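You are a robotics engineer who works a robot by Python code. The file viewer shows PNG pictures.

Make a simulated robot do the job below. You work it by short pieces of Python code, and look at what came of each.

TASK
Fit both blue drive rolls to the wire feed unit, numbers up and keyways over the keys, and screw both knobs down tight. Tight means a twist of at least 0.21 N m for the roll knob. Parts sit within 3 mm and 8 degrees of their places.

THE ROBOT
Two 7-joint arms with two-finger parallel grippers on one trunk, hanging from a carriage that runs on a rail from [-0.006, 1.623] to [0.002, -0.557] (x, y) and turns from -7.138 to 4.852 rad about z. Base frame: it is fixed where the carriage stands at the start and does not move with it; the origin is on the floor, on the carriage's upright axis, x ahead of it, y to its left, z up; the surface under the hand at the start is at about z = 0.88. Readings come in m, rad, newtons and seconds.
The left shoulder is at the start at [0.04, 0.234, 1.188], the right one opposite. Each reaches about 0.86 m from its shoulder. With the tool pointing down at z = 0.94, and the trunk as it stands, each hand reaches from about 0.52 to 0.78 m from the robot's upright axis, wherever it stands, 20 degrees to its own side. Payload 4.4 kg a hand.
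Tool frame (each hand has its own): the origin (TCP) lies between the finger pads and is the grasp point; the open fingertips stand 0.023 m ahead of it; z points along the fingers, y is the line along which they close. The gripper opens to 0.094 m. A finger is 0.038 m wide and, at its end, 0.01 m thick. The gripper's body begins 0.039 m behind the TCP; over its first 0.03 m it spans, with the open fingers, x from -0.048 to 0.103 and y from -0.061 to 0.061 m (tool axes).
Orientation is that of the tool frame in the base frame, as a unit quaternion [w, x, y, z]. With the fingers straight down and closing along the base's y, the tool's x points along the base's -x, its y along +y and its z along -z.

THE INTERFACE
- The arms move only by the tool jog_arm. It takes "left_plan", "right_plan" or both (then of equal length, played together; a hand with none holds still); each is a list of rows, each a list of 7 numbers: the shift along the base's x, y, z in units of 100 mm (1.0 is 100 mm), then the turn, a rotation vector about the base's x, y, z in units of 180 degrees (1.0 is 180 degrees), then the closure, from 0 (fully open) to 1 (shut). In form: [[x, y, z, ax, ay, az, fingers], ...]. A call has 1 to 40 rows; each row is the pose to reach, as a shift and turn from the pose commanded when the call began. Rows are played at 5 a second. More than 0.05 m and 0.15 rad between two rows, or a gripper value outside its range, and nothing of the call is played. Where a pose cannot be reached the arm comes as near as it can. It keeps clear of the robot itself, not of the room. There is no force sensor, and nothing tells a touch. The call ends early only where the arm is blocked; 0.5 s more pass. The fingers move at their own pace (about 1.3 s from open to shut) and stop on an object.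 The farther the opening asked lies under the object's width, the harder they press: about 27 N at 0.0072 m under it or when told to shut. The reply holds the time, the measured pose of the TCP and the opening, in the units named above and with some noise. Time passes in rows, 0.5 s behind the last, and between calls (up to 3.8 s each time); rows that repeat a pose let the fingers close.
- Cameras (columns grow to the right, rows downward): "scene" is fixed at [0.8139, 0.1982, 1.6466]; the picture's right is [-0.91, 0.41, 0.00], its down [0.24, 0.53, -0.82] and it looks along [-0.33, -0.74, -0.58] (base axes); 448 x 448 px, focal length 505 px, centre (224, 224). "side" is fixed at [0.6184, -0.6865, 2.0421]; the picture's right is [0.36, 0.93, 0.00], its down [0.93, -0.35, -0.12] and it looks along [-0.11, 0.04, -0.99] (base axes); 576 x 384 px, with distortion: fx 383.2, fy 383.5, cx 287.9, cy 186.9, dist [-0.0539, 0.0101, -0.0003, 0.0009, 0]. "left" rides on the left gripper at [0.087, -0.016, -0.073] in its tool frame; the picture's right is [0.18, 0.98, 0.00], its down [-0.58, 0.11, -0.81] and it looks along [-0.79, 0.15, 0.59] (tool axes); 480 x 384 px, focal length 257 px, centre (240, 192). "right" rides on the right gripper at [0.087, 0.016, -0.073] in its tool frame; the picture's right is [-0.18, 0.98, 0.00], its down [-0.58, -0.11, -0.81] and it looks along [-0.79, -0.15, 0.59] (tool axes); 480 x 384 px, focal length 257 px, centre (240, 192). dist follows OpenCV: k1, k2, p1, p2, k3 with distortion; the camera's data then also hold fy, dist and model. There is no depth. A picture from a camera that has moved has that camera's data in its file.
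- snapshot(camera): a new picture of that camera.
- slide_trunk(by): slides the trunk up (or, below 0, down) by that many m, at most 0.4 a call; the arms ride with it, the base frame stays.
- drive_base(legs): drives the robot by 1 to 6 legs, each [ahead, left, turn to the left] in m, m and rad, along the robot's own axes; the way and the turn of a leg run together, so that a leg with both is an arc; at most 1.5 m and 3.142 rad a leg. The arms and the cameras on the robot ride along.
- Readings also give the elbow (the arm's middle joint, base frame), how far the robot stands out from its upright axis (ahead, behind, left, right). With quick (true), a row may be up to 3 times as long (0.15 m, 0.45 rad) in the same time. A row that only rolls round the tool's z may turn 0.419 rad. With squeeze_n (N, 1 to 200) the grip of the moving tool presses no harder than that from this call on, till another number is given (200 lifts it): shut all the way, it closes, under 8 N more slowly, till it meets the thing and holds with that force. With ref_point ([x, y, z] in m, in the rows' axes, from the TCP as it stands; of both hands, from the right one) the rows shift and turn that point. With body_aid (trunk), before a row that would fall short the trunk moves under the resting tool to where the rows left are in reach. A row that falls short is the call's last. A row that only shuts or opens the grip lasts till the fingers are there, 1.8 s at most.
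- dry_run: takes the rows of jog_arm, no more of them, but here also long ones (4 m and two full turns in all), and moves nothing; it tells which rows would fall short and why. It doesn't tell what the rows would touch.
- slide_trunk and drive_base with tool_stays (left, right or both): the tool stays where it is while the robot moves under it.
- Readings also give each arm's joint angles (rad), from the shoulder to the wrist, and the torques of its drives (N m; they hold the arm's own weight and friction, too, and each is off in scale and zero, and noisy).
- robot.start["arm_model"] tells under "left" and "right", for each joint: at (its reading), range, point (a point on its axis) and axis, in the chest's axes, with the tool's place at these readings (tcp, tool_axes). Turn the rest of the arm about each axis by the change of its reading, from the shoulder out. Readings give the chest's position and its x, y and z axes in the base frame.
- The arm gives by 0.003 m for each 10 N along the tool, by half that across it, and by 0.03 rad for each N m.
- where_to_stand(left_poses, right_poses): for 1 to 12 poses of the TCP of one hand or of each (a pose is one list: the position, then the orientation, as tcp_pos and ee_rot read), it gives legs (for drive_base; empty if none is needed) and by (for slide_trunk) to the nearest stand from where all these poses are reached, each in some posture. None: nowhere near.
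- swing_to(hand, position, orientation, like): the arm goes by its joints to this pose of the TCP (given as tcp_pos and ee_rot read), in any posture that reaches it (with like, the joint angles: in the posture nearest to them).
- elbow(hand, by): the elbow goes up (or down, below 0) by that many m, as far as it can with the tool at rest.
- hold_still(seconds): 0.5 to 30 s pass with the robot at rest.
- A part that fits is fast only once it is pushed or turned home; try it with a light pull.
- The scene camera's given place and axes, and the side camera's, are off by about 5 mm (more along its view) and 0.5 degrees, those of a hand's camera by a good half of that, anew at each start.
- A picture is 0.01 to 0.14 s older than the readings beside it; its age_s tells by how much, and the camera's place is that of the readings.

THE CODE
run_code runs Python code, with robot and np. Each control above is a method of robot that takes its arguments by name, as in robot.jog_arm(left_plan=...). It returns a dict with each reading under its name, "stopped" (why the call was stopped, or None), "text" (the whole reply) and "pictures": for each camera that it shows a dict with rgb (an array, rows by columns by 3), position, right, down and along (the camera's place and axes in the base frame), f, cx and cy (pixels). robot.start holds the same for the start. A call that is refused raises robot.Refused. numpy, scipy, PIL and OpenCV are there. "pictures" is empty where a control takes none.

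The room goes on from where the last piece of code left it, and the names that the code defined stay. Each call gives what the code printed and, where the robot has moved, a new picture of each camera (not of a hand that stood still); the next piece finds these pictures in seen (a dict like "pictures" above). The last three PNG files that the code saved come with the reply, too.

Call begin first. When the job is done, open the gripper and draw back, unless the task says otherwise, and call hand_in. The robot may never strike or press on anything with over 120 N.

Request:
begin()

```text
The code runs in /workdir/runs/start0.
clock: 0.0
left_tcp_pos: [0.4398, -0.0858, 1.1366]
left_ee_rot: [0.0, 0.0, 1.0, 0.0]
left_width: 0.0941
left_joint angles: [1.47, 0.01, -1.134, 1.639, 1.491, -2.011, 1.588]
left_joint torques: [19.51, -0.55, 8.42, 2.67, 0.07, -0.31, -0.18]
left_elbow: [0.4157, 0.2108, 1.1647]
right_tcp_pos: [0.4062, -0.4837, 1.1526]
right_ee_rot: [0.0, 0.0, 1.0, -0.001]
right_width: 0.094
right_joint angles: [1.18, 1.379, -0.747, 1.897, 1.644, -2.011, 0.504]
right_joint torques: [15.1, 5.67, 8.92, 0.14, 0.08, -0.11, 0.03]
right_elbow: [0.1372, -0.5984, 1.1754]
trunk travel left (down, up): [-0.325, 0.445]
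robot x, y, heading: [0.0005, -0.0024, 0.0]
stands out: [0.499, 0.094, 0.302, 0.671]
chest position: [-0.0007, -0.0004, 1.1887]
chest axes: [[1.0, 0.0, 0.0], [0.0, 1.0, 0.0], [0.0, 0.0, 1.0]]
at 0 s; pictures: scene, right, left, side
```

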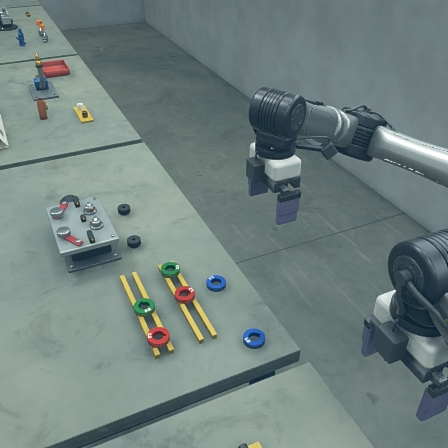

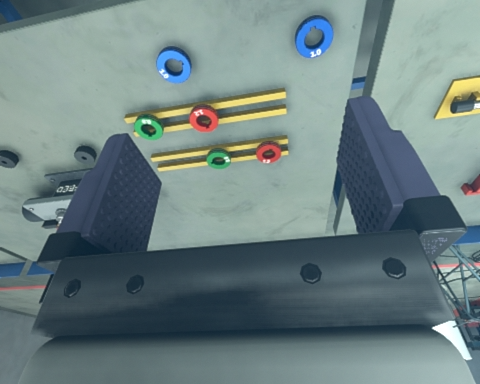

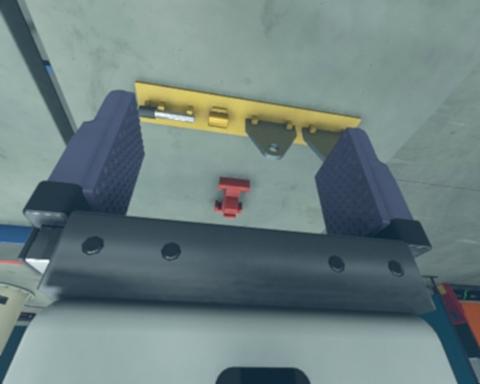

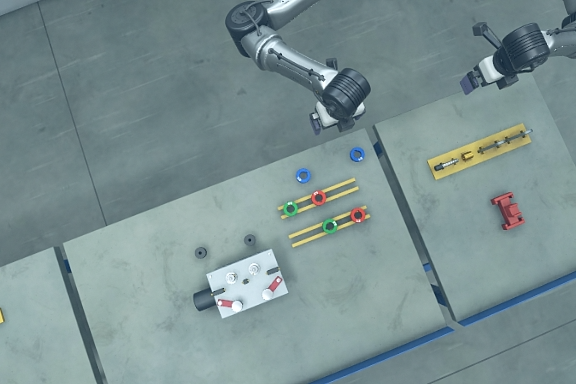

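```python
import numpy as np, cv2
from PIL import Image
S=robot.start
print(S.keys())
for k,p in S['pictures'].items():
    print(k,{a:(b if a!='rgb' else b.shape) for a,b in p.items()})
print(S['arm_model'])
def crop(p,x0,y0,x1,y1,s,name):
    im=Image.fromarray(p['rgb'][y0:y1,x0:x1]).resize(((x1-x0)*s,(y1-y0)*s),Image.BICUBIC); im.save(name)
crop(S['pictures']['side'],180,130,390,330,5,'a.png')
crop(S['pictures']['scene'],30,180,290,370,4,'b.png')
crop(S['pictures']['right'],0,0,480,240,3,'c.png')
```

```text
dict_keys(['stopped', 'text', 'clock', 'left_tcp_pos', 'left_ee_rot', 'left_width', 'left_joint angles', 'left_joint torques', 'left_elbow', 'right_tcp_pos', 'right_ee_rot', 'right_width', 'right_joint angles', 'right_joint torques', 'right_elbow', 'trunk travel left (down, up)', 'robot x, y, heading', 'stands out', 'chest position', 'chest axes', 'pictures', 'arm_model'])
scene {'position': array([0.8139, 0.1982, 1.6466]), 'right': array([-0.9129,  0.4082,  0.    ]), 'down': array([ 0.2361,  0.5279, -0.8158]), 'along': array([-0.3331, -0.7448, -0.5783]), 'f': 505.1, 'cx': 224.0, 'cy': 224.0, 'age_s': 0.079, 'rgb': (448, 448, 3)}
right {'position': array([ 0.318 , -0.466 ,  1.2259]), 'right': array([ 0.1827,  0.9832, -0.0033]), 'down': array([ 0.5821, -0.1055,  0.8063]), 'along': array([ 0.7924, -0.1492, -0.5915]), 'f': 256.8, 'cx': 240.0, 'cy': 192.0, 'age_s': 0.095, 'rgb': (384, 480, 3)}
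left {'position': array([ 0.3524, -0.1026,  1.2096]), 'right': array([-0.1852,  0.9827,  0.0017]), 'down': array([0.5817, 0.1082, 0.8061]), 'along': array([ 0.792 ,  0.1503, -0.5917]), 'f': 256.8, 'cx': 240.0, 'cy': 192.0, 'age_s': 0.078, 'rgb': (384, 480, 3)}
side {'position': array([ 0.6184, -0.6865,  2.0421]), 'right': array([0.3565, 0.9343, 0.    ]), 'down': array([ 0.9275, -0.3539, -0.1203]), 'along': array([-0.1124,  0.0429, -0.9927]), 'f': 383.2, 'cx': 287.9, 'cy': 186.9, 'fy': 383.5, 'dist': array([-0.0539,  0.0101, -0.0003,  0.0009,  0.    ]), 'model': 'radial', 'age_s': 0.083, 'rgb': (384, 576, 3)}
{'left': {'at': [1.46974, 0.01047, -1.13464, 1.63852, 1.49103, -2.0101, 1.5879], 'range': [[-1.15192, 2.96706], [-0.40143, 2.56563], [-2.56563, 2.56563], [0.03491, 2.51327], [-2.86234, 2.86234], [-2.00713, 2.00713], [-3.00197, 3.00197]], 'point': [[0.04, 0.1614, 0.0], [0.04, 0.2344, 0.0], [0.1518, 0.2355, -0.0113], [0.4142, 0.2099, -0.0247], [0.4437, 0.1141, 0.0174], [0.4403, -0.0862, 0.1115], [0.4403, -0.0862, 0.0565]], 'axis': [[0.0, -1.0, 0.0], [0.1009, 0.0, 0.9949], [-0.9948, -0.0104, 0.1009], [-0.0871, -0.4225, -0.9022], [0.0154, 0.9049, -0.4253], [-0.9999, 0.0171, 0.0003], [0.0003, 0.0, 1.0]], 'slides': [False, False, False, False, False, False, False], 'tcp': [0.4403, -0.0862, -0.0505], 'tool_axes': [[-1.0, 0.0001, 0.0003], [0.0001, 1.0, 0.0], [-0.0003, 0.0, -1.0]]}, 'right': {'at': [1.18002, 1.37794, -0.7477, 1.89717, 1.64358, -2.00992, 0.50388], 'range': [[-1.15192, 2.96706], [-0.40143, 2.56563], [-2.56563, 2.56563], [0.03491, 2.51327], [-2.86234, 2.86234], [-2.00713, 2.00713], [-3.00197, 3.00197]], 'point': [[0.04, -0.1614, 0.0], [0.04, -0.2343, 0.0], [0.0599, -0.3446, -0.0082], [0.1344, -0.5978, -0.0141], [0.2311, -0.58, 0.0323], [0.4065, -0.483, 0.1263],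 [0.4065, -0.483, 0.0713]], 'axis': [[0.0, -1.0, 0.0], [-0.3809, 0.0, -0.9246], [0.1772, -0.9815, -0.073], [-0.4064, -0.1405, 0.9028], [0.7922, 0.4382, 0.4248], [0.4836, -0.8753, 0.0009], [0.0, -0.001, -1.0]], 'slides': [False, False, False, False, False, False, False], 'tcp': [0.4065, -0.4831, -0.0357], 'tool_axes': [[-1.0, -0.0009, 0.0], [-0.0009, 1.0, -0.001], [0.0, -0.001, -1.0]]}}
at 0 s; pictures: a.png, b.png, c.png
```

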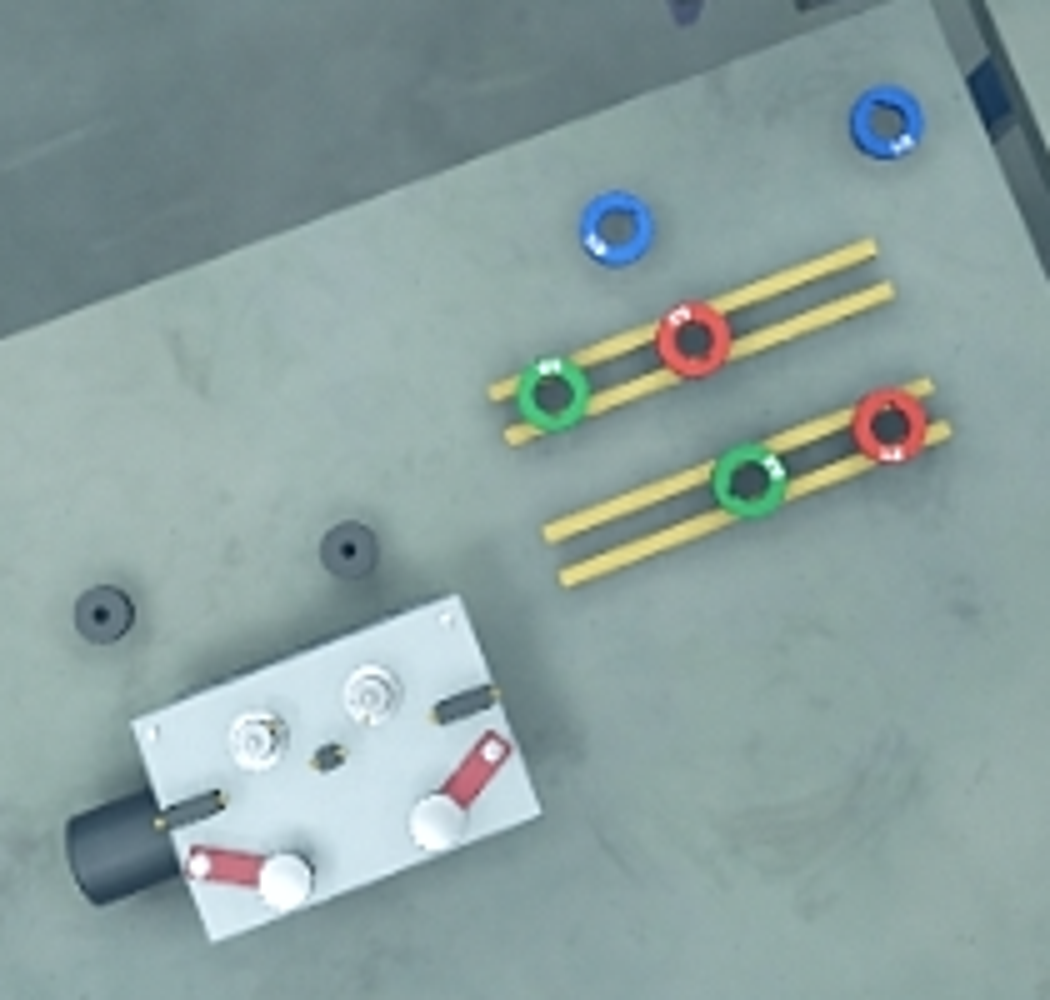

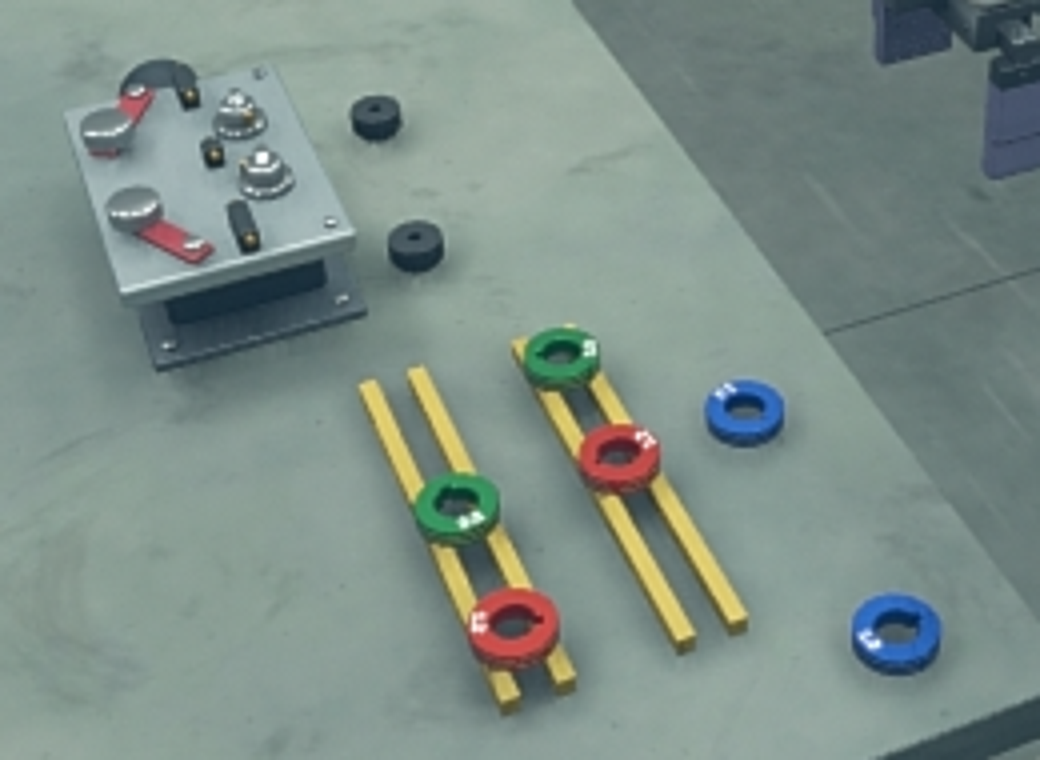

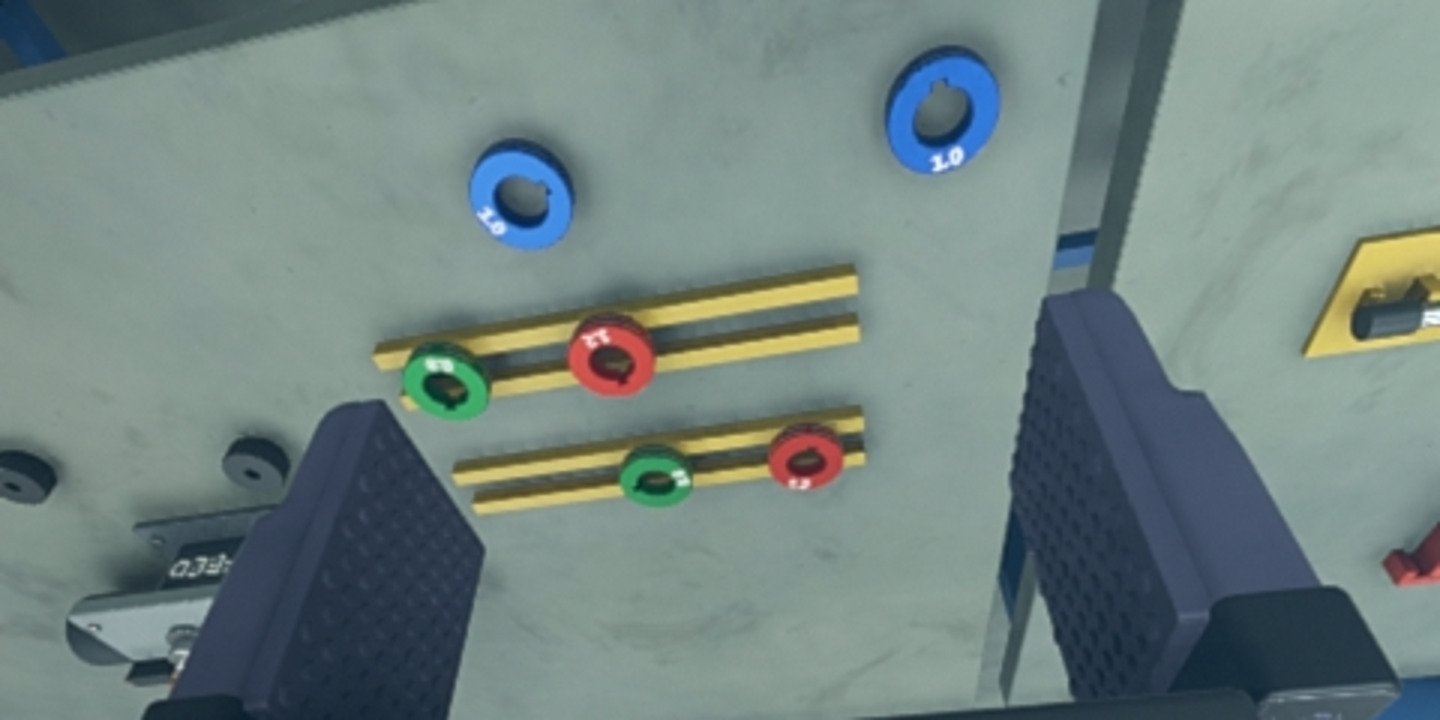

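```python
from scipy.spatial.transform import Rotation as Rot
np.set_printoptions(precision=4,suppress=True,linewidth=160)
def ray(p,u,v):
    x=(u-p['cx'])/p['f']; y=(v-p['cy'])/p.get('fy',p['f'])
    if 'dist' in p:
        K=np.array([[p['f'],0,p['cx']],[0,p['fy'],p['cy']],[0,0,1]])
        x,y=cv2.undistortPoints(np.array([[[u,v]]],float),K,np.array(p['dist']))[0,0]
    d=np.array(p['right'])*x+np.array(p['down'])*y+np.array(p['along'])
    return np.array(p['position']),d/np.linalg.norm(d)
def onz(p,u,v,z):
    o,d=ray(p,u,v); return o+d*(z-o[2])/d[2]
def proj(p,X):
    X=np.atleast_2d(X)-np.array(p['position'])
    z=X@p['along']; x=X@p['right']/z; y=X@p['down']/z
    if 'dist' in p:
        k1,k2,p1,p2,k3=p['dist']; r2=x*x+y*y; c=1+k1*r2+k2*r2*r2
        x,y=x*c+2*p1*x*y+p2*(r2+2*x*x), y*c+p1*(r2+2*y*y)+2*p2*x*y
    return np.stack([p['cx']+p['f']*x,p['cy']+p.get('fy',p['f'])*y],-1)
def tri(obs):
    A=np.zeros((3,3));b=np.zeros(3)
    R=[ray(*o) for o in obs]
    for o,d in R:
        M=np.eye(3)-np.outer(d,d);A+=M;b+=M@o
    X=np.linalg.solve(A,b)
    return X,[np.linalg.norm(np.cross(X-o,d)) for o,d in R]
P=S['pictures']
sd=lambda u,v:(P['side'],180+u/5,130+v/5)
sc=lambda u,v:(P['scene'],30+u/4,180+v/4)
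rt=lambda u,v:(P['right'],u/3,v/3)
print('blueA',tri([sd(887,122),sc(897,625),rt(942,113)]))
print('blueB',tri([sd(617,229),sc(745,405),rt(521,198)]))
print('knob1',tri([sd(349,550),sc(416,238),rt(253,472)]))
print('knob2',tri([sd(101,614),sc(376,108),rt(15,484)]))
print('shaft1',tri([sd(370,698),sc(262,155)]))
print('shaft2',tri([sd(255,744),sc(237,99)]))
print('plate corners',tri([sd(459,594),sc(355,234)]),tri([sd(541,812),sc(120,294)]),tri([sd(131,720),sc(272,63)]),tri([sd(212,941),sc(66,112)]))
print('roll dia',np.linalg.norm(onz(*sd(850,122),0.89)-onz(*sd(924,122),0.89)))
print('knob dia',np.linalg.norm(onz(*sd(320,550),0.89)-onz(*sd(378,550),0.89)))
```

```text
blueA (array([ 0.4741, -0.4035,  0.8875]), [np.float64(0.004588526119290425), np.float64(0.0047368120640359015), np.float64(0.0005996589202791482)])
blueB (array([ 0.477 , -0.5841,  0.8873]), [np.float64(0.005650745858665573), np.float64(0.005775794841705416), np.float64(0.0027805906557780637)])
knob1 (array([ 0.6023, -0.8034,  0.8958]), [np.float64(0.00707843449553745), np.float64(0.00831570625437973), np.float64(0.006050999645076341)])
knob2 (array([ 0.5856, -0.9543,  0.8968]), [np.float64(0.007209518224101052), np.float64(0.009736835525264203), np.float64(0.006561859289768972)])
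shaft1 (array([ 0.6848, -0.8102,  0.9725]), [np.float64(0.0070819435570545096), np.float64(0.007081943557054546)])
shaft2 (array([ 0.6856, -0.8782,  0.9712]), [np.float64(0.006834353958488869), np.float64(0.006834353958489007)])
plate corners (array([ 0.6494, -0.7458,  0.9483]), [np.float64(0.0067335738126677825), np.float64(0.006733573812667846)]) (array([ 0.7804, -0.7455,  0.9468]), [np.float64(0.0081173822594939), np.float64(0.008117382259493747)]) (array([ 0.6511, -0.9429,  0.9515]), [np.float64(0.008269636307817463), np.float64(0.008269636307817518)]) (array([ 0.7812, -0.942 ,  0.9486]), [np.float64(0.007987182709255462), np.float64(0.007987182709255447)])
roll dia 0.04550259037353607
knob dia 0.03466372422037248
at 0 s; pictures: none, as the robot has not moved
```

```python
def q2R(q): return Rot.from_quat([q[1],q[2],q[3],q[0]])
def R2q(R):
    x,y,z,w=R.as_quat(); return [float(w),float(x),float(y),float(z)]
R0=q2R([0,0,1,0])
def Rdown(yaw_deg): return Rot.from_euler('z',yaw_deg,degrees=True)*R0
AM=S['arm_model']
def fk(hand,q):
    m=AM[hand]; T=np.eye(4); pts=[]
    for i in range(7):
        a=np.array(m['axis'][i]);a=a/np.linalg.norm(a);p=np.array(m['point'][i])
        pts.append(T[:3,:3]@p+T[:3,3])
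        R=Rot.from_rotvec(a*(q[i]-m['at'][i])).as_matrix()
        Ti=np.eye(4);Ti[:3,:3]=R;Ti[:3,3]=p-R@p
        T=T@Ti
    return T[:3,:3]@np.array(m['tcp'])+T[:3,3], T[:3,:3]@np.array(m['tool_axes']).T, np.array(pts)
print(fk('right',S['right_joint angles'])[:2])
ps=[[0.474,-0.403,0.905],[0.477,-0.584,0.905],[0.602,-0.803,0.905],[0.586,-0.954,0.905],[0.685,-0.81,0.98],[0.685,-0.878,0.98],[0.685,-0.878,1.06],[0.477,-0.584,1.06]]
r=robot.where_to_stand(right_poses=[p+[0,0,1,0] for p in ps]); print(r)
r=robot.where_to_stand(right_poses=[p+[0,0,1,0] for p in ps[2:7]]); print(r)
```

```text
(array([ 0.4061, -0.4836, -0.0354]), array([[-1.    ,  0.0002, -0.0005],
       [ 0.0002,  1.    , -0.0014],
       [ 0.0005, -0.0014, -1.    ]]))
{'stopped': None, 'text': 'legs: [[0.002, -0.5213, 0.0], [0.0, 0.0, 0.524]]\nby: 0.0', 'legs': [[0.002, -0.5213, 0.0], [0.0, 0.0, 0.524]], 'by': 0.0, 'pictures': {}}
{'stopped': None, 'text': 'legs: [[0.002, -0.5213, 0.0], [0.0, 0.0, 0.524]]\nby: 0.0', 'legs': [[0.002, -0.5213, 0.0], [0.0, 0.0, 0.524]], 'by': 0.0, 'pictures': {}}
at 0 s; pictures: scene, side
```

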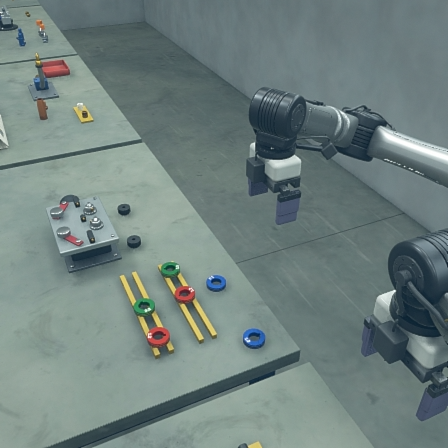

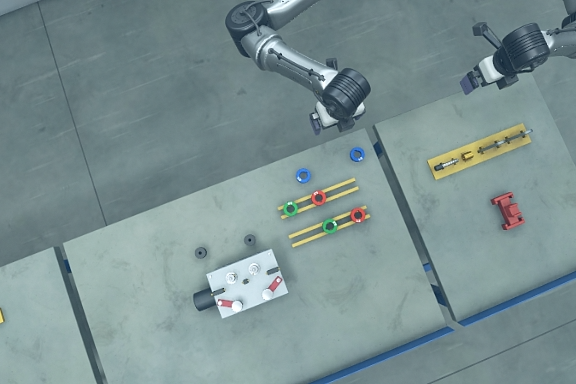

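```python
from scipy.optimize import least_squares
def ik(hand,pos,R,base,q0,wm=0.02):
    bx,by,bh,cz=base
    Rb=Rot.from_euler('z',bh).as_matrix()
    pl=Rb.T@(np.array(pos)-[bx,by,cz]); Rl=Rb.T@R.as_matrix()
    rg=np.array(AM[hand]['range']); mid=rg.mean(1); half=(rg[:,1]-rg[:,0])/2
    def f(q):
        p,Rm,_=fk(hand,q)
        return np.r_[(p-pl)*10,Rot.from_matrix(Rm@Rl.T).as_rotvec()*2,wm*((q-mid)/half)**3]
    s=least_squares(f,np.clip(q0,rg[:,0]+1e-3,rg[:,1]-1e-3),bounds=(rg[:,0],rg[:,1]),max_nfev=60)
    r=f(s.x); return s.x,np.linalg.norm(r[:3])/10,np.linalg.norm(r[3:6])/2,np.minimum(s.x-rg[:,0],rg[:,1]-s.x)
q0=np.array(S['right_joint angles'])
for bh in (0,0.3):
  for cz in (1.19,1.27):
    print('heading',bh,'cz',cz)
    for p in ps:
        q,e,er,mg=ik('right',p,Rdown(0),(0,-0.55,bh,cz),q0)
        print('  ',p,q.round(2),round(e,4),round(er,3),mg.min().round(2))
```

```text
heading 0 cz 1.19
   [0.474, -0.403, 0.905] [ 1.38 -0.09 -1.69  1.33  1.41 -1.43  1.44] 0.0 0.0 0.31
   [0.477, -0.584, 0.905] [ 1.43  0.38 -1.73  1.76  1.39 -1.38  1.41] 0.0 0.0 0.62
   [0.602, -0.803, 0.905] [ 1.37  0.68 -1.6   1.4   1.44 -1.4   0.74] 0.0 0.0 0.61
   [0.586, -0.954, 0.905] [ 1.32  0.92 -1.52  1.36  1.45 -1.39  0.44] 0.0 0.0 0.61
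   [0.685, -0.81, 0.98] [ 1.51  0.49 -1.6   0.98  1.56 -1.49  0.49] 0.0 0.0 0.52
   [0.685, -0.878, 0.98] [ 1.5   0.58 -1.58  0.93  1.55 -1.5   0.36] 0.0 0.0 0.51
   [0.685, -0.878, 1.06] [ 1.66  0.58 -1.66  0.94  1.65 -1.58  0.36] 0.0 0.0 0.43
   [0.477, -0.584, 1.06] [ 1.78  0.39 -1.74  1.82  1.74 -1.44  1.4 ] 0.0 0.0 0.57
heading 0 cz 1.27
   [0.474, -0.403, 0.905] [ 1.19 -0.12 -1.65  1.21  1.22 -1.41  1.37] 0.0 0.0 0.29
   [0.477, -0.584, 0.905] [ 1.22  0.36 -1.69  1.65  1.22 -1.37  1.35] 0.0 0.0 0.64
   [0.602, -0.803, 0.905] [ 1.19  0.63 -1.51  1.29  1.32 -1.33  0.69] 0.0 0.0 0.68
   [0.586, -0.954, 0.905] [ 1.13  0.85 -1.42  1.24  1.35 -1.31  0.39] 0.0 0.0 0.7
   [0.685, -0.81, 0.98] [ 1.35  0.46 -1.51  0.9   1.44 -1.42  0.45] 0.0 0.0 0.59
   [0.685, -0.878, 0.98] [ 1.33  0.53 -1.46  0.85  1.42 -1.43  0.31] 0.0 0.0 0.58
   [0.685, -0.878, 1.06] [ 1.5   0.58 -1.58  0.93  1.55 -1.5   0.36] 0.0 0.0 0.51
   [0.477, -0.584, 1.06] [ 1.61  0.39 -1.75  1.81  1.56 -1.4   1.42] 0.0 0.0 0.61
heading 0.3 cz 1.19
   [0.474, -0.403, 0.905] [ 1.42  0.28 -1.72  1.63  1.41 -1.39  1.67] 0.0 0.0 0.62
   [0.477, -0.584, 0.905] [ 1.37  0.76 -1.69  2.02  1.33 -1.4   1.58] 0.0 0.0 0.5
   [0.602, -0.803, 0.905] [ 1.24  1.15 -1.47  1.7   1.41 -1.38  0.86] 0.0 0.0 0.62
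   [0.586, -0.954, 0.905] [ 0.98  1.39 -1.23  1.62  1.46 -1.34  0.52] 0.0 0.0 0.67
   [0.685, -0.81, 0.98] [ 1.49  1.02 -1.58  1.38  1.54 -1.48  0.66] 0.0 0.0 0.52
   [0.685, -0.878, 0.98] [ 1.46  1.11 -1.54  1.33  1.54 -1.49  0.52] 0.0 0.0 0.52
   [0.685, -0.878, 1.06] [ 1.69  1.11 -1.66  1.33  1.62 -1.6   0.52] 0.0 0.0 0.4
   [0.477, -0.584, 1.06] [ 1.8   0.78 -1.75  2.08  1.7  -1.48  1.58] 0.0 0.0 0.44
heading 0.3 cz 1.27
   [0.474, -0.403, 0.905] [ 1.22  0.26 -1.67  1.52  1.24 -1.37  1.61] 0.0 0.0 0.63
   [0.477, -0.584, 0.905] [ 1.14  0.73 -1.62  1.91  1.15 -1.37  1.53] 0.0 0.0 0.61
   [0.602, -0.803, 0.905] [ 1.02  1.08 -1.38  1.59  1.3  -1.28  0.83] 0.0 0.0 0.73
   [0.586, -0.954, 0.905] [ 0.73  1.3  -1.09  1.51  1.38 -1.22  0.49] 0.0 0.0 0.79
   [0.685, -0.81, 0.98] [ 1.28  0.98 -1.48  1.31  1.45 -1.39  0.64] 0.0 0.0 0.62
   [0.685, -0.878, 0.98] [ 1.24  1.07 -1.43  1.26  1.46 -1.38  0.5 ] 0.0 0.0 0.63
   [0.685, -0.878, 1.06] [ 1.46  1.11 -1.54  1.33  1.54 -1.49  0.52] 0.0 0.0 0.52
   [0.477, -0.584, 1.06] [ 1.58  0.78 -1.73  2.07  1.51 -1.43  1.6 ] 0.0 0.0 0.44
at 0 s; pictures: none, as the robot has not moved
```

```python
last=S
cmd={h:[np.array(S[h+'_tcp_pos']),q2R(S[h+'_ee_rot']),0.0] for h in('left','right')}
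def upd(r):
    global last; last=r; return r
def pose(h='right',r=None):
    r=r or last; return np.array(r[h+'_tcp_pos']),q2R(r[h+'_ee_rot'])
def yawof(R):
    M=(R*R0.inv()).as_matrix(); return np.degrees(np.arctan2(M[1,0],M[0,0]))
def tiltof(R): return R.as_matrix()[:2,2]
def show(h='right',r=None):
    r=r or last; p,R=pose(h,r)
    print('t',r['clock'],h,p,'yaw %.2f'%yawof(R),'tilt',tiltof(R),'w',r[h+'_width'],'| err',p-cmd[h][0],'rot',(R*cmd[h][1].inv()).as_rotvec(),'stop',r['stopped'])
    print('   q',r[h+'_joint angles'],'tau',r[h+'_joint torques'])
def sync(h):
    p,R=pose(h); cmd[h][0]=p; cmd[h][1]=R
def move(pos=None,R=None,g=None,h='right',step=0.03,astep=0.12,hold=0,rv=None,verbose=True,**kw):
    p0,Rc,g0=cmd[h]
    pos=p0 if pos is None else np.array(pos,float)
    if rv is None: rv=np.zeros(3) if R is None else (R*Rc.inv()).as_rotvec()
    rv=np.array(rv,float)
    g=g0 if g is None else g
    n=int(max(1,np.ceil(np.linalg.norm(pos-p0)/step-1e-6),np.ceil(np.linalg.norm(rv)/astep-1e-6)))
    if n+hold>40:
        move((p0+pos)/2,None,g,h,step,astep,0,rv/2,False,**kw)
        if last['stopped']: show(h); return last
        return move(pos,None,g,h,step,astep,hold,rv/2,verbose,**kw)
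    rows=[[float(x) for x in np.r_[(pos-p0)*10*t,rv*t/np.pi,g]] for t in list(np.arange(1,n+1)/n)+[1]*hold]
    r=upd(robot.jog_arm(**{h+'_plan':rows},**kw))
    cmd[h]=[pos,Rot.from_rotvec(rv)*Rc,g]
    if r['stopped']: print('STOPPED',r['text'])
    if verbose: show(h)
    return r
r=move(cmd['left'][0]+[0.03,0.33,0.0],h='left',step=0.04)
print(r['text'])
r=upd(robot.drive_base(legs=[[0,-0.545,0],[0,0,0.15]])); print(r['text'])
sync('left');sync('right')
```

```text
t 2.3 left [0.4705 0.2436 1.1369] yaw 0.00 tilt [0. 0.] w 0.0941 | err [ 0.0007 -0.0006  0.0003] rot [0. 0. 0.] stop None
   q [1.665, 0.897, -1.367, 1.955, 1.735, -1.803, 1.082] tau [16.6, -1.19, 8.38, -0.62, 0.07, -0.32, -0.03]
clock: 2.3
left_tcp_pos: [0.4705, 0.2436, 1.1369]
left_ee_rot: [0.0, 0.0, 1.0, 0.0]
left_width: 0.0941
left_joint angles: [1.665, 0.897, -1.367, 1.955, 1.735, -1.803, 1.082]
left_joint torques: [16.6, -1.19, 8.38, -0.62, 0.07, -0.32, -0.03]
left_elbow: [0.2944, 0.5079, 1.2198]
right_tcp_pos: [0.4061, -0.4838, 1.1525]
right_ee_rot: [0.0, 0.0, 1.0, 0.0]
right_width: 0.094
right_joint angles: [1.161, 1.377, -0.73, 1.899, 1.641, -2.011, 0.504]
right_joint torques: [15.47, 5.76, 8.96, 0.35, 0.04, -0.16, 0.06]
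right_elbow: [0.1372, -0.5984, 1.1754]
left joints allow a turn about the tool's z of: [4.014, -1.92]
trunk travel left (down, up): [-0.325, 0.445]
robot x, y, heading: [0.0005, -0.0024, 0.0]
stands out: [0.523, 0.094, 0.582, 0.671]
chest position: [-0.0002, -0.0004, 1.1902]
chest axes: [[1.0, -0.0001, 0.0], [0.0001, 1.0, 0.0], [0.0, 0.0, 1.0]]
clock: 6.2
left_tcp_pos: [0.4332, -0.222, 1.1381]
left_ee_rot: [0.0, -0.073, 0.997, 0.0]
left_width: 0.0941
left_joint angles: [1.667, 0.895, -1.368, 1.957, 1.733, -1.803, 1.086]
left_joint torques: [16.48, -0.38, 9.3, 0.52, 0.06, -0.41, -0.07]
left_elbow: [0.2195, 0.0166, 1.2179]
right_tcp_pos: [0.4751, -0.9495, 1.1524]
right_ee_rot: [0.0, -0.074, 0.997, -0.001]
right_width: 0.094
right_joint angles: [1.162, 1.375, -0.73, 1.899, 1.641, -2.012, 0.504]
right_joint torques: [14.52, 6.28, 8.86, 0.69, 0.23, -0.02, 0.0]
right_elbow: [0.2233, -1.1024, 1.1734]
trunk travel left (down, up): [-0.326, 0.444]
robot x, y, heading: [0.0042, -0.5321, 0.143]
stands out: [0.523, 0.094, 0.581, 0.671]
chest position: [0.002, -0.5299, 1.1895]
chest axes: [[0.9894, 0.1453, 0.0], [-0.1453, 0.9894, -0.0004], [-0.0001, 0.0004, 1.0]]
at 6 s; pictures: scene, right, left, side
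```

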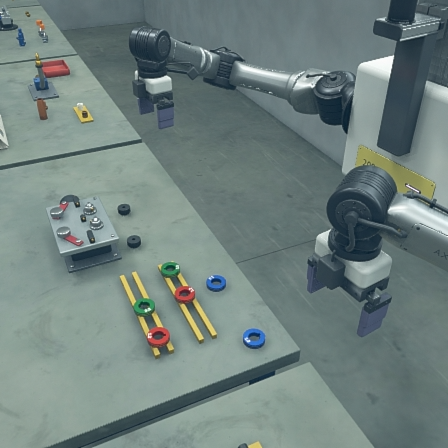

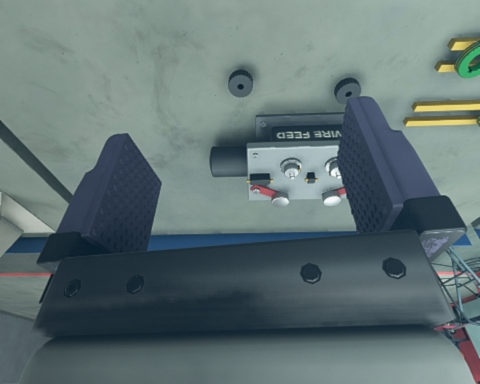

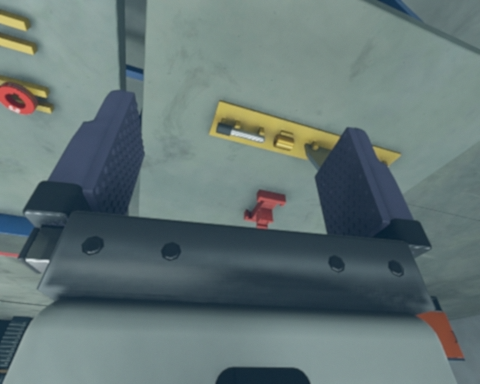

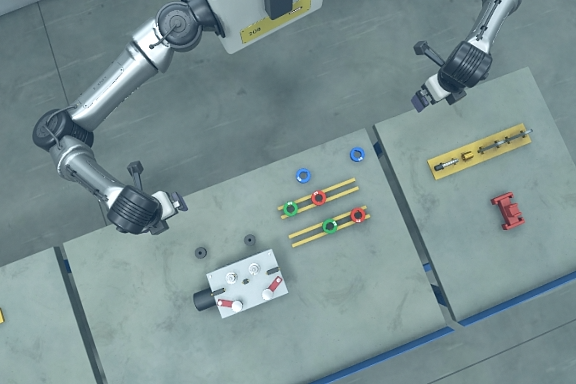

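```python
shots={}
def snap(name=None,cam='right'):
    r=robot.snapshot(camera=cam); p=r['pictures'][cam]
    if 'right_tcp_pos' in r: p['tcp']=pose(cam if cam in('left','right') else 'right',r)
    else: p['tcp']=pose(cam if cam in('left','right') else 'right')
    if name: shots[name]=p
    return p
def zoom(p,X,half,s,name=None,flip=False):
    u,v=proj(p,X)[0] if len(X)==3 else X
    x0=int(round(u))-half;y0=int(round(v))-half
    im=Image.fromarray(p['rgb']).crop((x0,y0,x0+2*half,y0+2*half)).resize((2*half*s,2*half*s),Image.BICUBIC)
    if name: im.save(name); print(name,'origin',x0,y0,'scale',s)
    return im,x0,y0
move([0.68,-0.85,1.10],Rdown(0))
move([0.68,-0.85,1.035],Rdown(0))
p=snap('u0'); print({k:v for k,v in p.items() if k!='rgb'})
crop(p,120,20,400,220,4,'a.png')
```

```text
t 8.3 right [ 0.6788 -0.8502  1.0976] yaw 0.11 tilt [ 0.002 -0.004] w 0.094 | err [-0.0012 -0.0002 -0.0024] rot [-0.004 -0.002  0.002] stop None
   q [1.484, 0.824, -1.192, 1.197, 1.393, -1.84, 0.48] tau [29.04, 0.94, 8.96, 2.17, 0.05, 0.01, 0.08]
t 9.4 right [ 0.6785 -0.8498  1.0344] yaw 0.11 tilt [ 0.002 -0.002] w 0.094 | err [-0.0015  0.0002 -0.0006] rot [-0.002 -0.002  0.002] stop None
   q [1.415, 0.845, -1.257, 1.22, 1.401, -1.721, 0.489] tau [29.11, 1.81, 9.2, 2.13, 0.01, -0.07, 0.07]
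{'position': array([ 0.59  , -0.8322,  1.1084]), 'right': array([ 0.1797,  0.9837, -0.0009]), 'down': array([ 0.5823, -0.1057,  0.8061]), 'along': array([ 0.7928, -0.1454, -0.5918]), 'f': 256.8, 'cx': 240.0, 'cy': 192.0, 'age_s': 0.096, 'tcp': (array([ 0.6785, -0.8498,  1.0344]), Rotation.from_matrix(array([[-1.   , -0.002,  0.002],
                            [-0.002,  1.   , -0.002],
                            [-0.002, -0.002, -1.   ]])))}
at 9 s; pictures: scene, right, side, a.png
```

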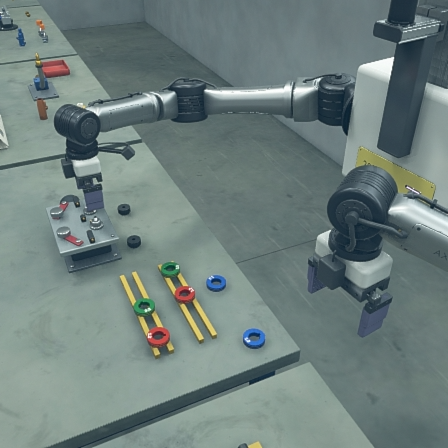

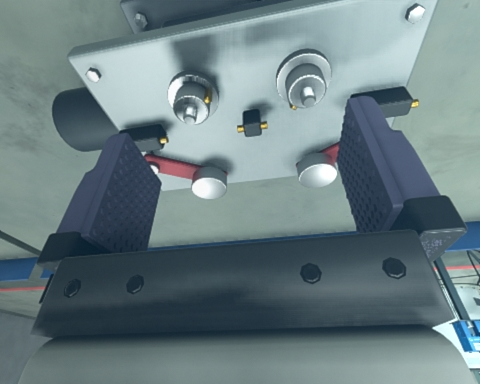

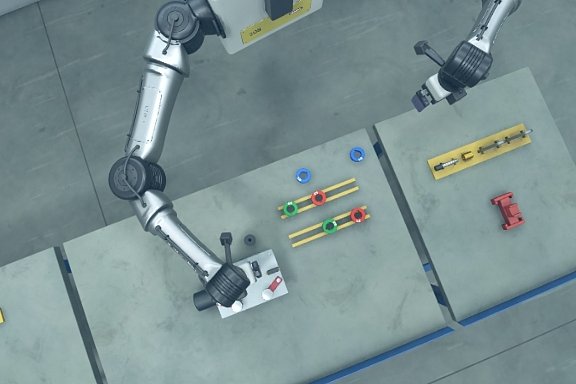

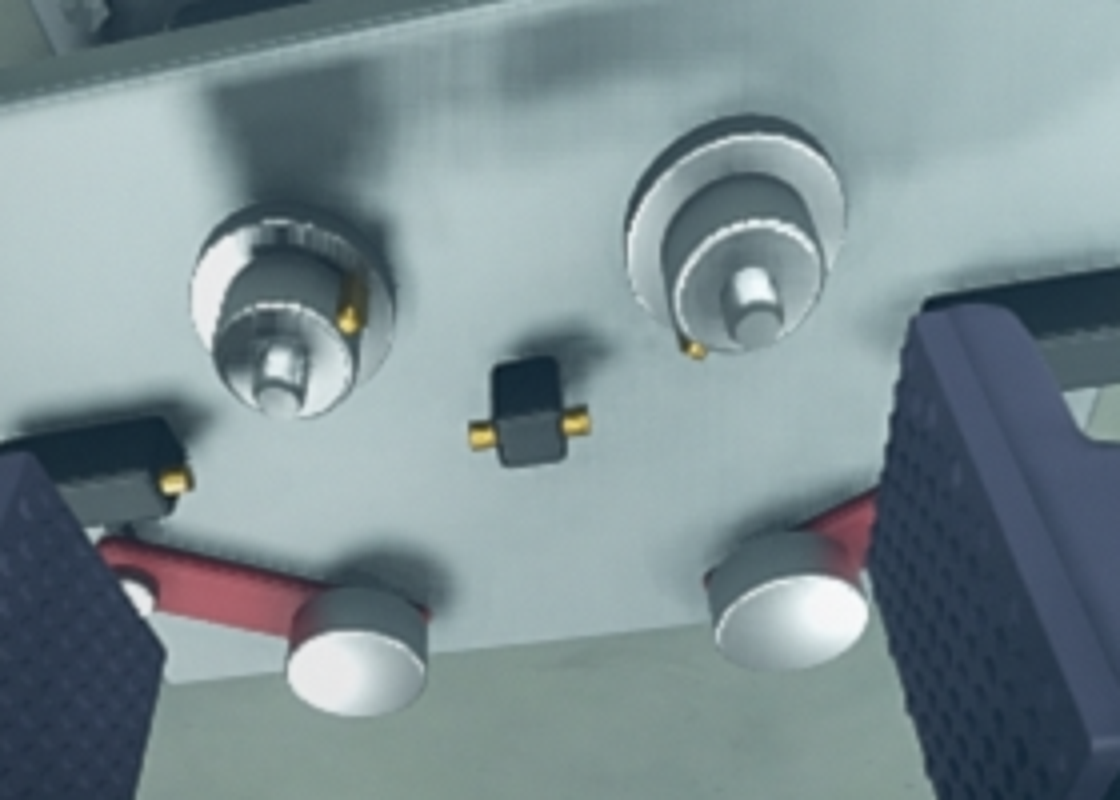

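```python
for i,(yw,xy) in enumerate([(-60,[0.685,-0.85]),(-120,[0.685,-0.85]),(60,[0.685,-0.85]),(120,[0.685,-0.85]),(180,[0.685,-0.85])]):
    cy=yawof(cmd['right'][1])
    move(xy+[1.035],rv=[0,0,np.radians(yw-cy)],astep=0.14,hold=2)
    snap('u%d'%(i+1))
W=Image.new('RGB',(480*3,250*2))
for i in range(6): W.paste(Image.fromarray(shots['u%d'%i]['rgb'][:250]),((i%3)*480,(i//3)*250))
W.save('a.png')
```

```text
t 11.5 right [ 0.6844 -0.8483  1.0355] yaw -60.26 tilt [-0.0007  0.0027] w 0.094 | err [-0.0006  0.0017  0.0005] rot [ 0.0027  0.0007 -0.0045] stop None
   q [1.388, 0.822, -1.199, 1.189, 1.367, -1.742, 1.522] tau [29.21, 2.35, 8.42, 2.33, 0.08, -0.02, 0.03]
t 13.6 right [ 0.6848 -0.8487  1.0355] yaw -120.25 tilt [-0.002   0.0035] w 0.094 | err [-0.0002  0.0013  0.0005] rot [ 0.0035  0.002  -0.0044] stop None
   q [1.358, 0.813, -1.138, 1.185, 1.33, -1.768, 2.56] tau [29.17, 2.38, 8.45, 2.83, 0.11, -0.05, 0.01]
t 18.8 right [ 0.6852 -0.8469  1.0351] yaw 60.00 tilt [-0.0027  0.0007] w 0.094 | err [0.0002 0.0031 0.0001] rot [0.0007 0.0027 0.    ] stop None
   q [1.44, 0.833, -1.297, 1.185, 1.424, -1.7, -0.569] tau [28.73, 0.75, 8.95, 1.39, -0.02, -0.04, 0.04]
t 20.9 right [ 0.6846 -0.8499  1.0358] yaw 120.00 tilt [-0.0035  0.002 ] w 0.094 | err [-0.0004  0.0001  0.0008] rot [ 0.002   0.0035 -0.    ] stop None
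   q [1.485, 0.838, -1.361, 1.182, 1.463, -1.684, -1.614] tau [29.13, 1.06, 9.04, 1.61, 0.02, -0.07, 0.04]
t 23.0 right [ 0.6842 -0.8484  1.0351] yaw -179.89 tilt [-0.002 -0.002] w 0.094 | err [-0.0008  0.0016  0.0001] rot [-0.002  0.002  0.002] stop None
   q [1.504, 0.841, -1.393, 1.187, 1.48, -1.676, -2.66] tau [29.54, 0.03, 9.18, 1.03, 0.14, -0.18, 0.0]
at 23 s; pictures: scene, right, side, a.png
```

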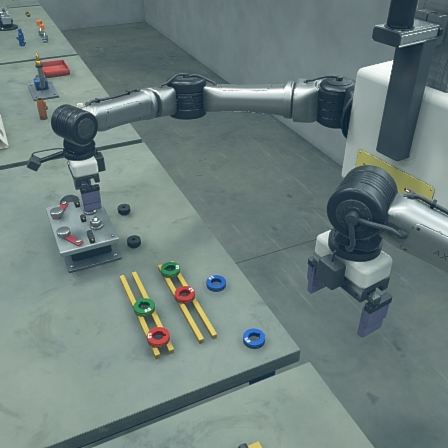

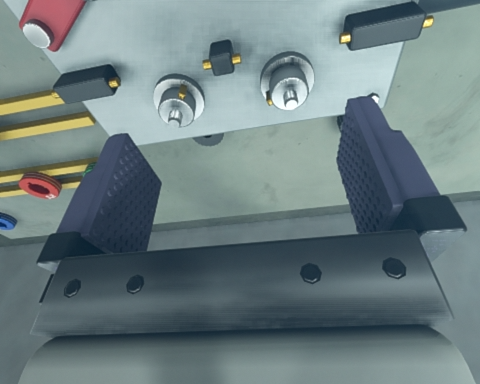

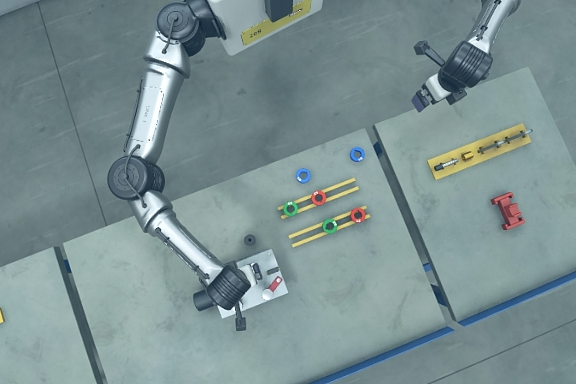

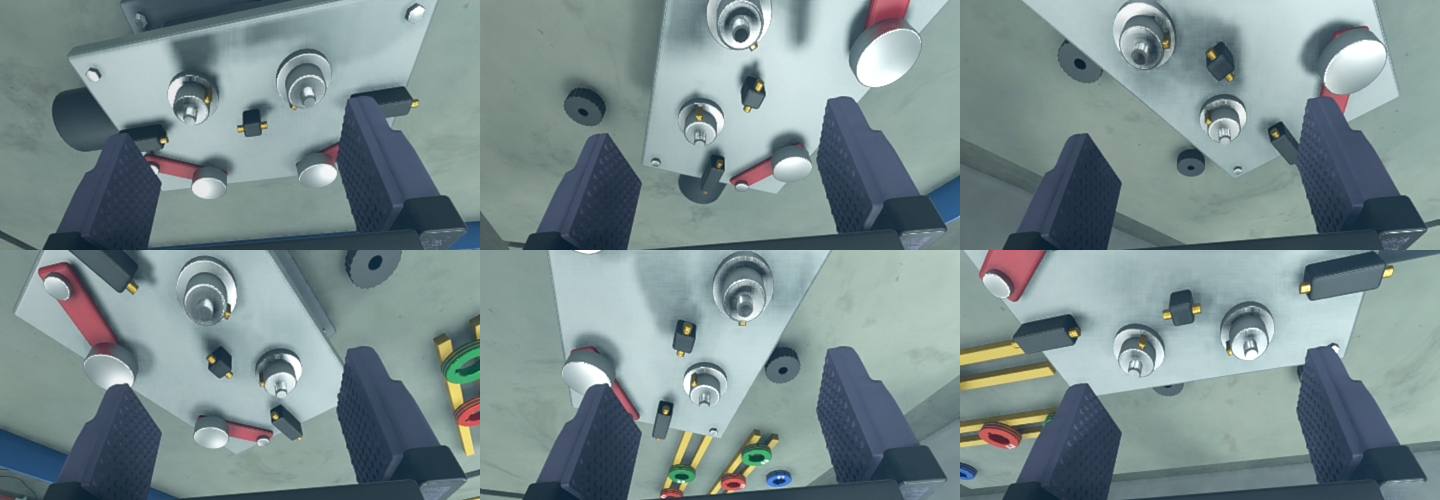

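```python
g1=np.array([0.682,-0.813,0.962]);g2=np.array([0.683,-0.881,0.962])
org={}
for nm,g,fn in (('s1',g1,'a.png'),('s2',g2,'b.png')):
    W=Image.new('RGB',(1440,960))
    for i in range(6):
        im,x0,y0=zoom(shots['u%d'%i],g,40,6); org[nm,i]=(x0,y0); W.paste(im,((i%3)*480,(i//3)*480))
    W.save(fn)
print(org)
```

```text
{('s1', 0): (258, 43), ('s1', 1): (220, -17), ('s1', 2): (154, 3), ('s1', 3): (233, 80), ('s1', 4): (185, 89), ('s1', 5): (145, 57), ('s2', 0): (152, 62), ('s2', 1): (184, 85), ('s2', 2): (229, 80), ('s2', 3): (159, 2), ('s2', 4): (221, -7), ('s2', 5): (252, 37)}
at 23 s; pictures: a.png, b.png
```

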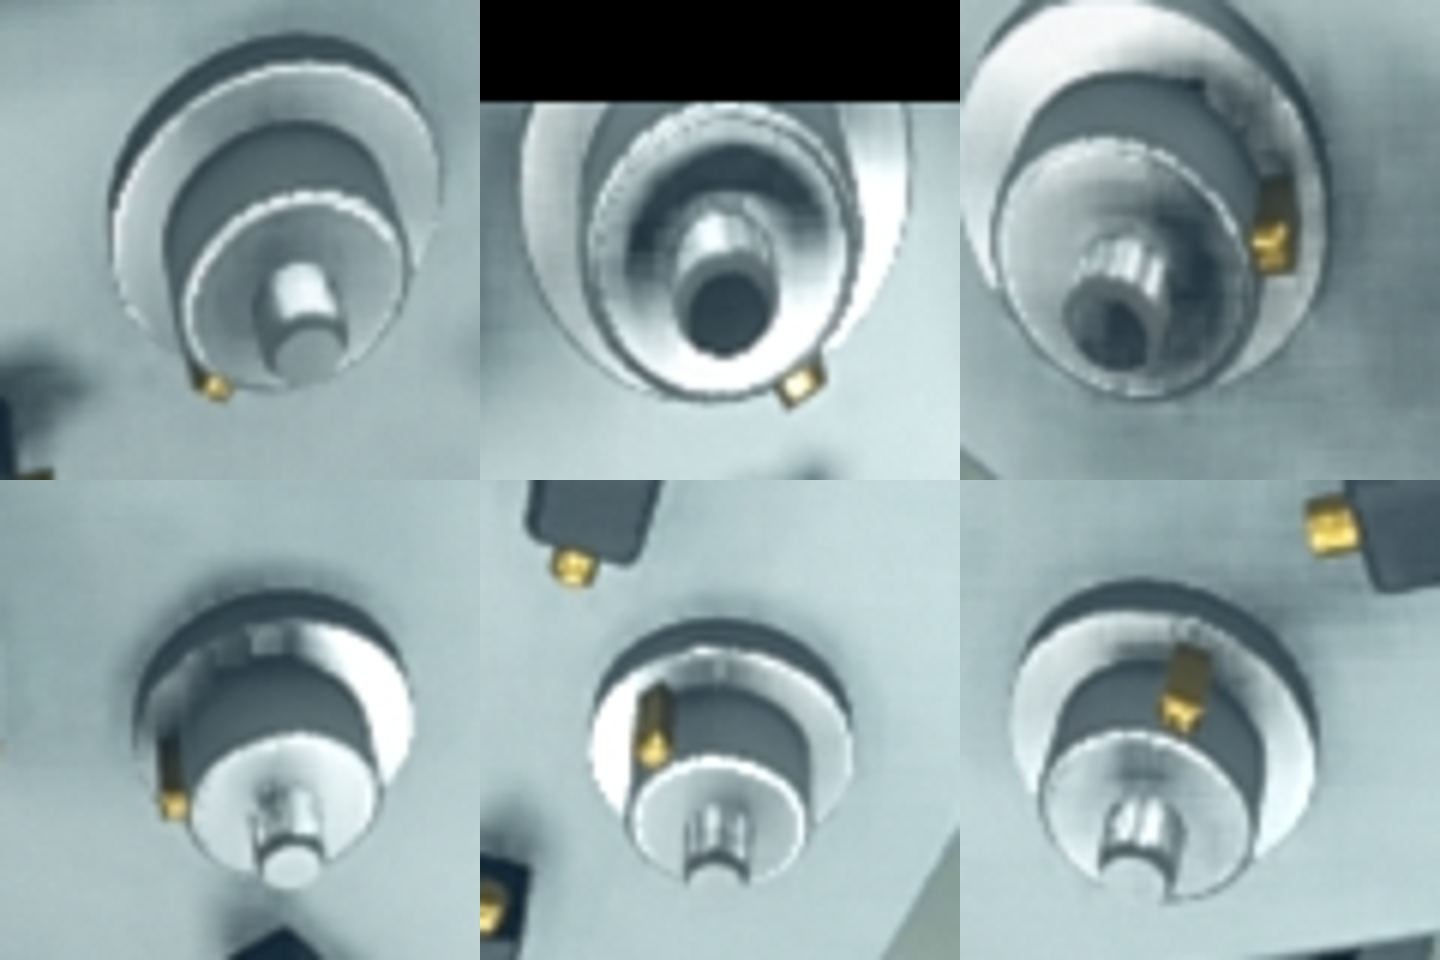

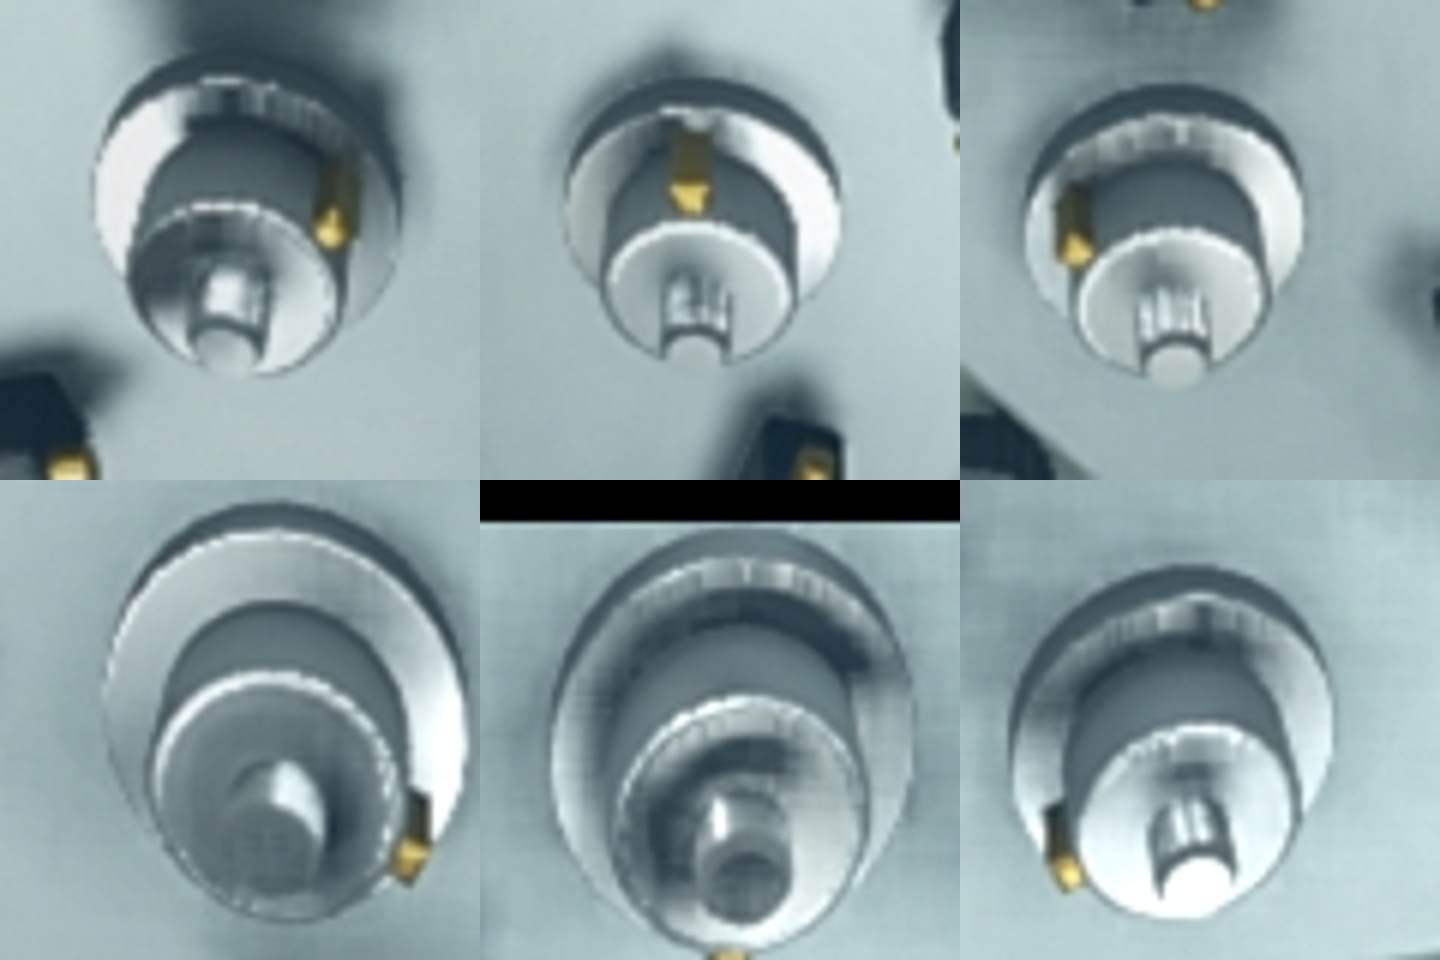

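```python
def mont(nm,i,u,v): return (org[nm,i][0]+(u-(i%3)*480)/6, org[nm,i][1]+(v-(i//3)*480)/6)
F={'st1':('s1',[(306,357),(727,315),(1110,331),(291,867),(716,884),(1134,886)]),
   'k1':('s1',[(214,388),(801,386),(1272,250),(174,805),(654,748),(1182,713)]),
   'st2':('s2',[(225,352),(693,355),(1175,367),(278,853),(744,888),(1198,882)]),
   'k2':('s2',[(332,232),(690,197),(1075,251),(410,860),None,(1068,874)])}
OBS=[(k,'u%d'%i,mont(nm,i,*uv)) for k,(nm,l) in F.items() for i,uv in enumerate(l) if uv]
def corr(p,c,dp=None):
    M=np.array([p['right'],p['down'],p['along']]).T
    U,_,Vt=np.linalg.svd(M);M=U@Vt
    M2=M@Rot.from_rotvec(c[3:6]).as_matrix()
    q=dict(p);q['position']=np.array(p['position'])+M@c[:3]+(0 if dp is None else dp);q['right'],q['down'],q['along']=M2.T
    return q
def BA(OBS,init):
    names=sorted({o[0] for o in OBS}); views=sorted({o[1] for o in OBS})
    x0=np.r_[np.zeros(6),np.concatenate([init[n] for n in names]),np.zeros(3*len(views))]
    def f(x):
        c=x[:6];X=dict(zip(names,x[6:6+3*len(names)].reshape(-1,3)));D=dict(zip(views,x[6+3*len(names):].reshape(-1,3)))
        C={v:corr(shots[v],c,D[v]) for v in views}
        return np.r_[np.concatenate([(proj(C[v],X[n])[0]-uv)/0.4 for n,v,uv in OBS]),c[:3]/0.003,c[3:]/0.005,x[6+3*len(names):]/0.0004]
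    s=least_squares(f,x0,x_scale=0.001); x=s.x
    sig=np.sqrt(np.diag(np.linalg.inv(s.jac.T@s.jac)))
    print('cam',x[:6],'sig',sig[:6],'rms px',np.sqrt(np.mean((s.fun[:2*len(OBS)]*0.4)**2)))
    print('view shifts mm',(x[6+3*len(names):].reshape(-1,3)*1000).round(1).tolist())
    X=dict(zip(names,x[6:6+3*len(names)].reshape(-1,3)))
    for i,n in enumerate(names): print(n,X[n],sig[6+3*i:9+3*i])
    return x[:6],X
cc,X=BA(OBS,{'st1':g1,'k1':g1,'st2':g2,'k2':g2})
for i in '12':
    d=X['k'+i]-X['st'+i]; print('key',i,np.degrees(np.arctan2(d[1],d[0])),np.hypot(*d[:2]),d[2])
for i in range(6):
    p=shots['u%d'%i]; t,R=p['tcp']; print(R.inv().apply(p['position']-t))
```

```text
cam [-0.0003  0.0007  0.0006  0.0032  0.003   0.0029] sig [0.0006 0.0029 0.0029 0.0036 0.0044 0.004 ] rms px 0.30922367036689125
view shifts mm [[-0.0, 0.8, -0.1], [-0.1, 0.6, -0.2], [-0.4, -0.8, -0.1], [0.6, -0.7, 0.4], [-0.1, 0.0, 0.3], [0.1, 0.2, -0.3]]
k1 [ 0.6904 -0.8164  0.9743] [0.0004 0.001  0.0053]
k2 [ 0.6762 -0.8665  0.9744] [0.0003 0.0006 0.0053]
st1 [ 0.6803 -0.8093  0.9857] [0.0003 0.0013 0.005 ]
st2 [ 0.6803 -0.8779  0.9852] [0.0003 0.0009 0.005 ]
key 1 -35.095999839950416 0.012318691674505514 -0.011397568965892613
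key 2 109.43033532803929 0.012135671454622037 -0.010816203092744114
[ 0.0883  0.0176 -0.0742]
[ 0.087   0.0156 -0.0732]
[ 0.0879  0.0157 -0.074 ]
[ 0.0894  0.0179 -0.0732]
[ 0.0864  0.0173 -0.0734]
[ 0.0866  0.0171 -0.0735]
at 23 s; pictures: none, as the robot has not moved
```

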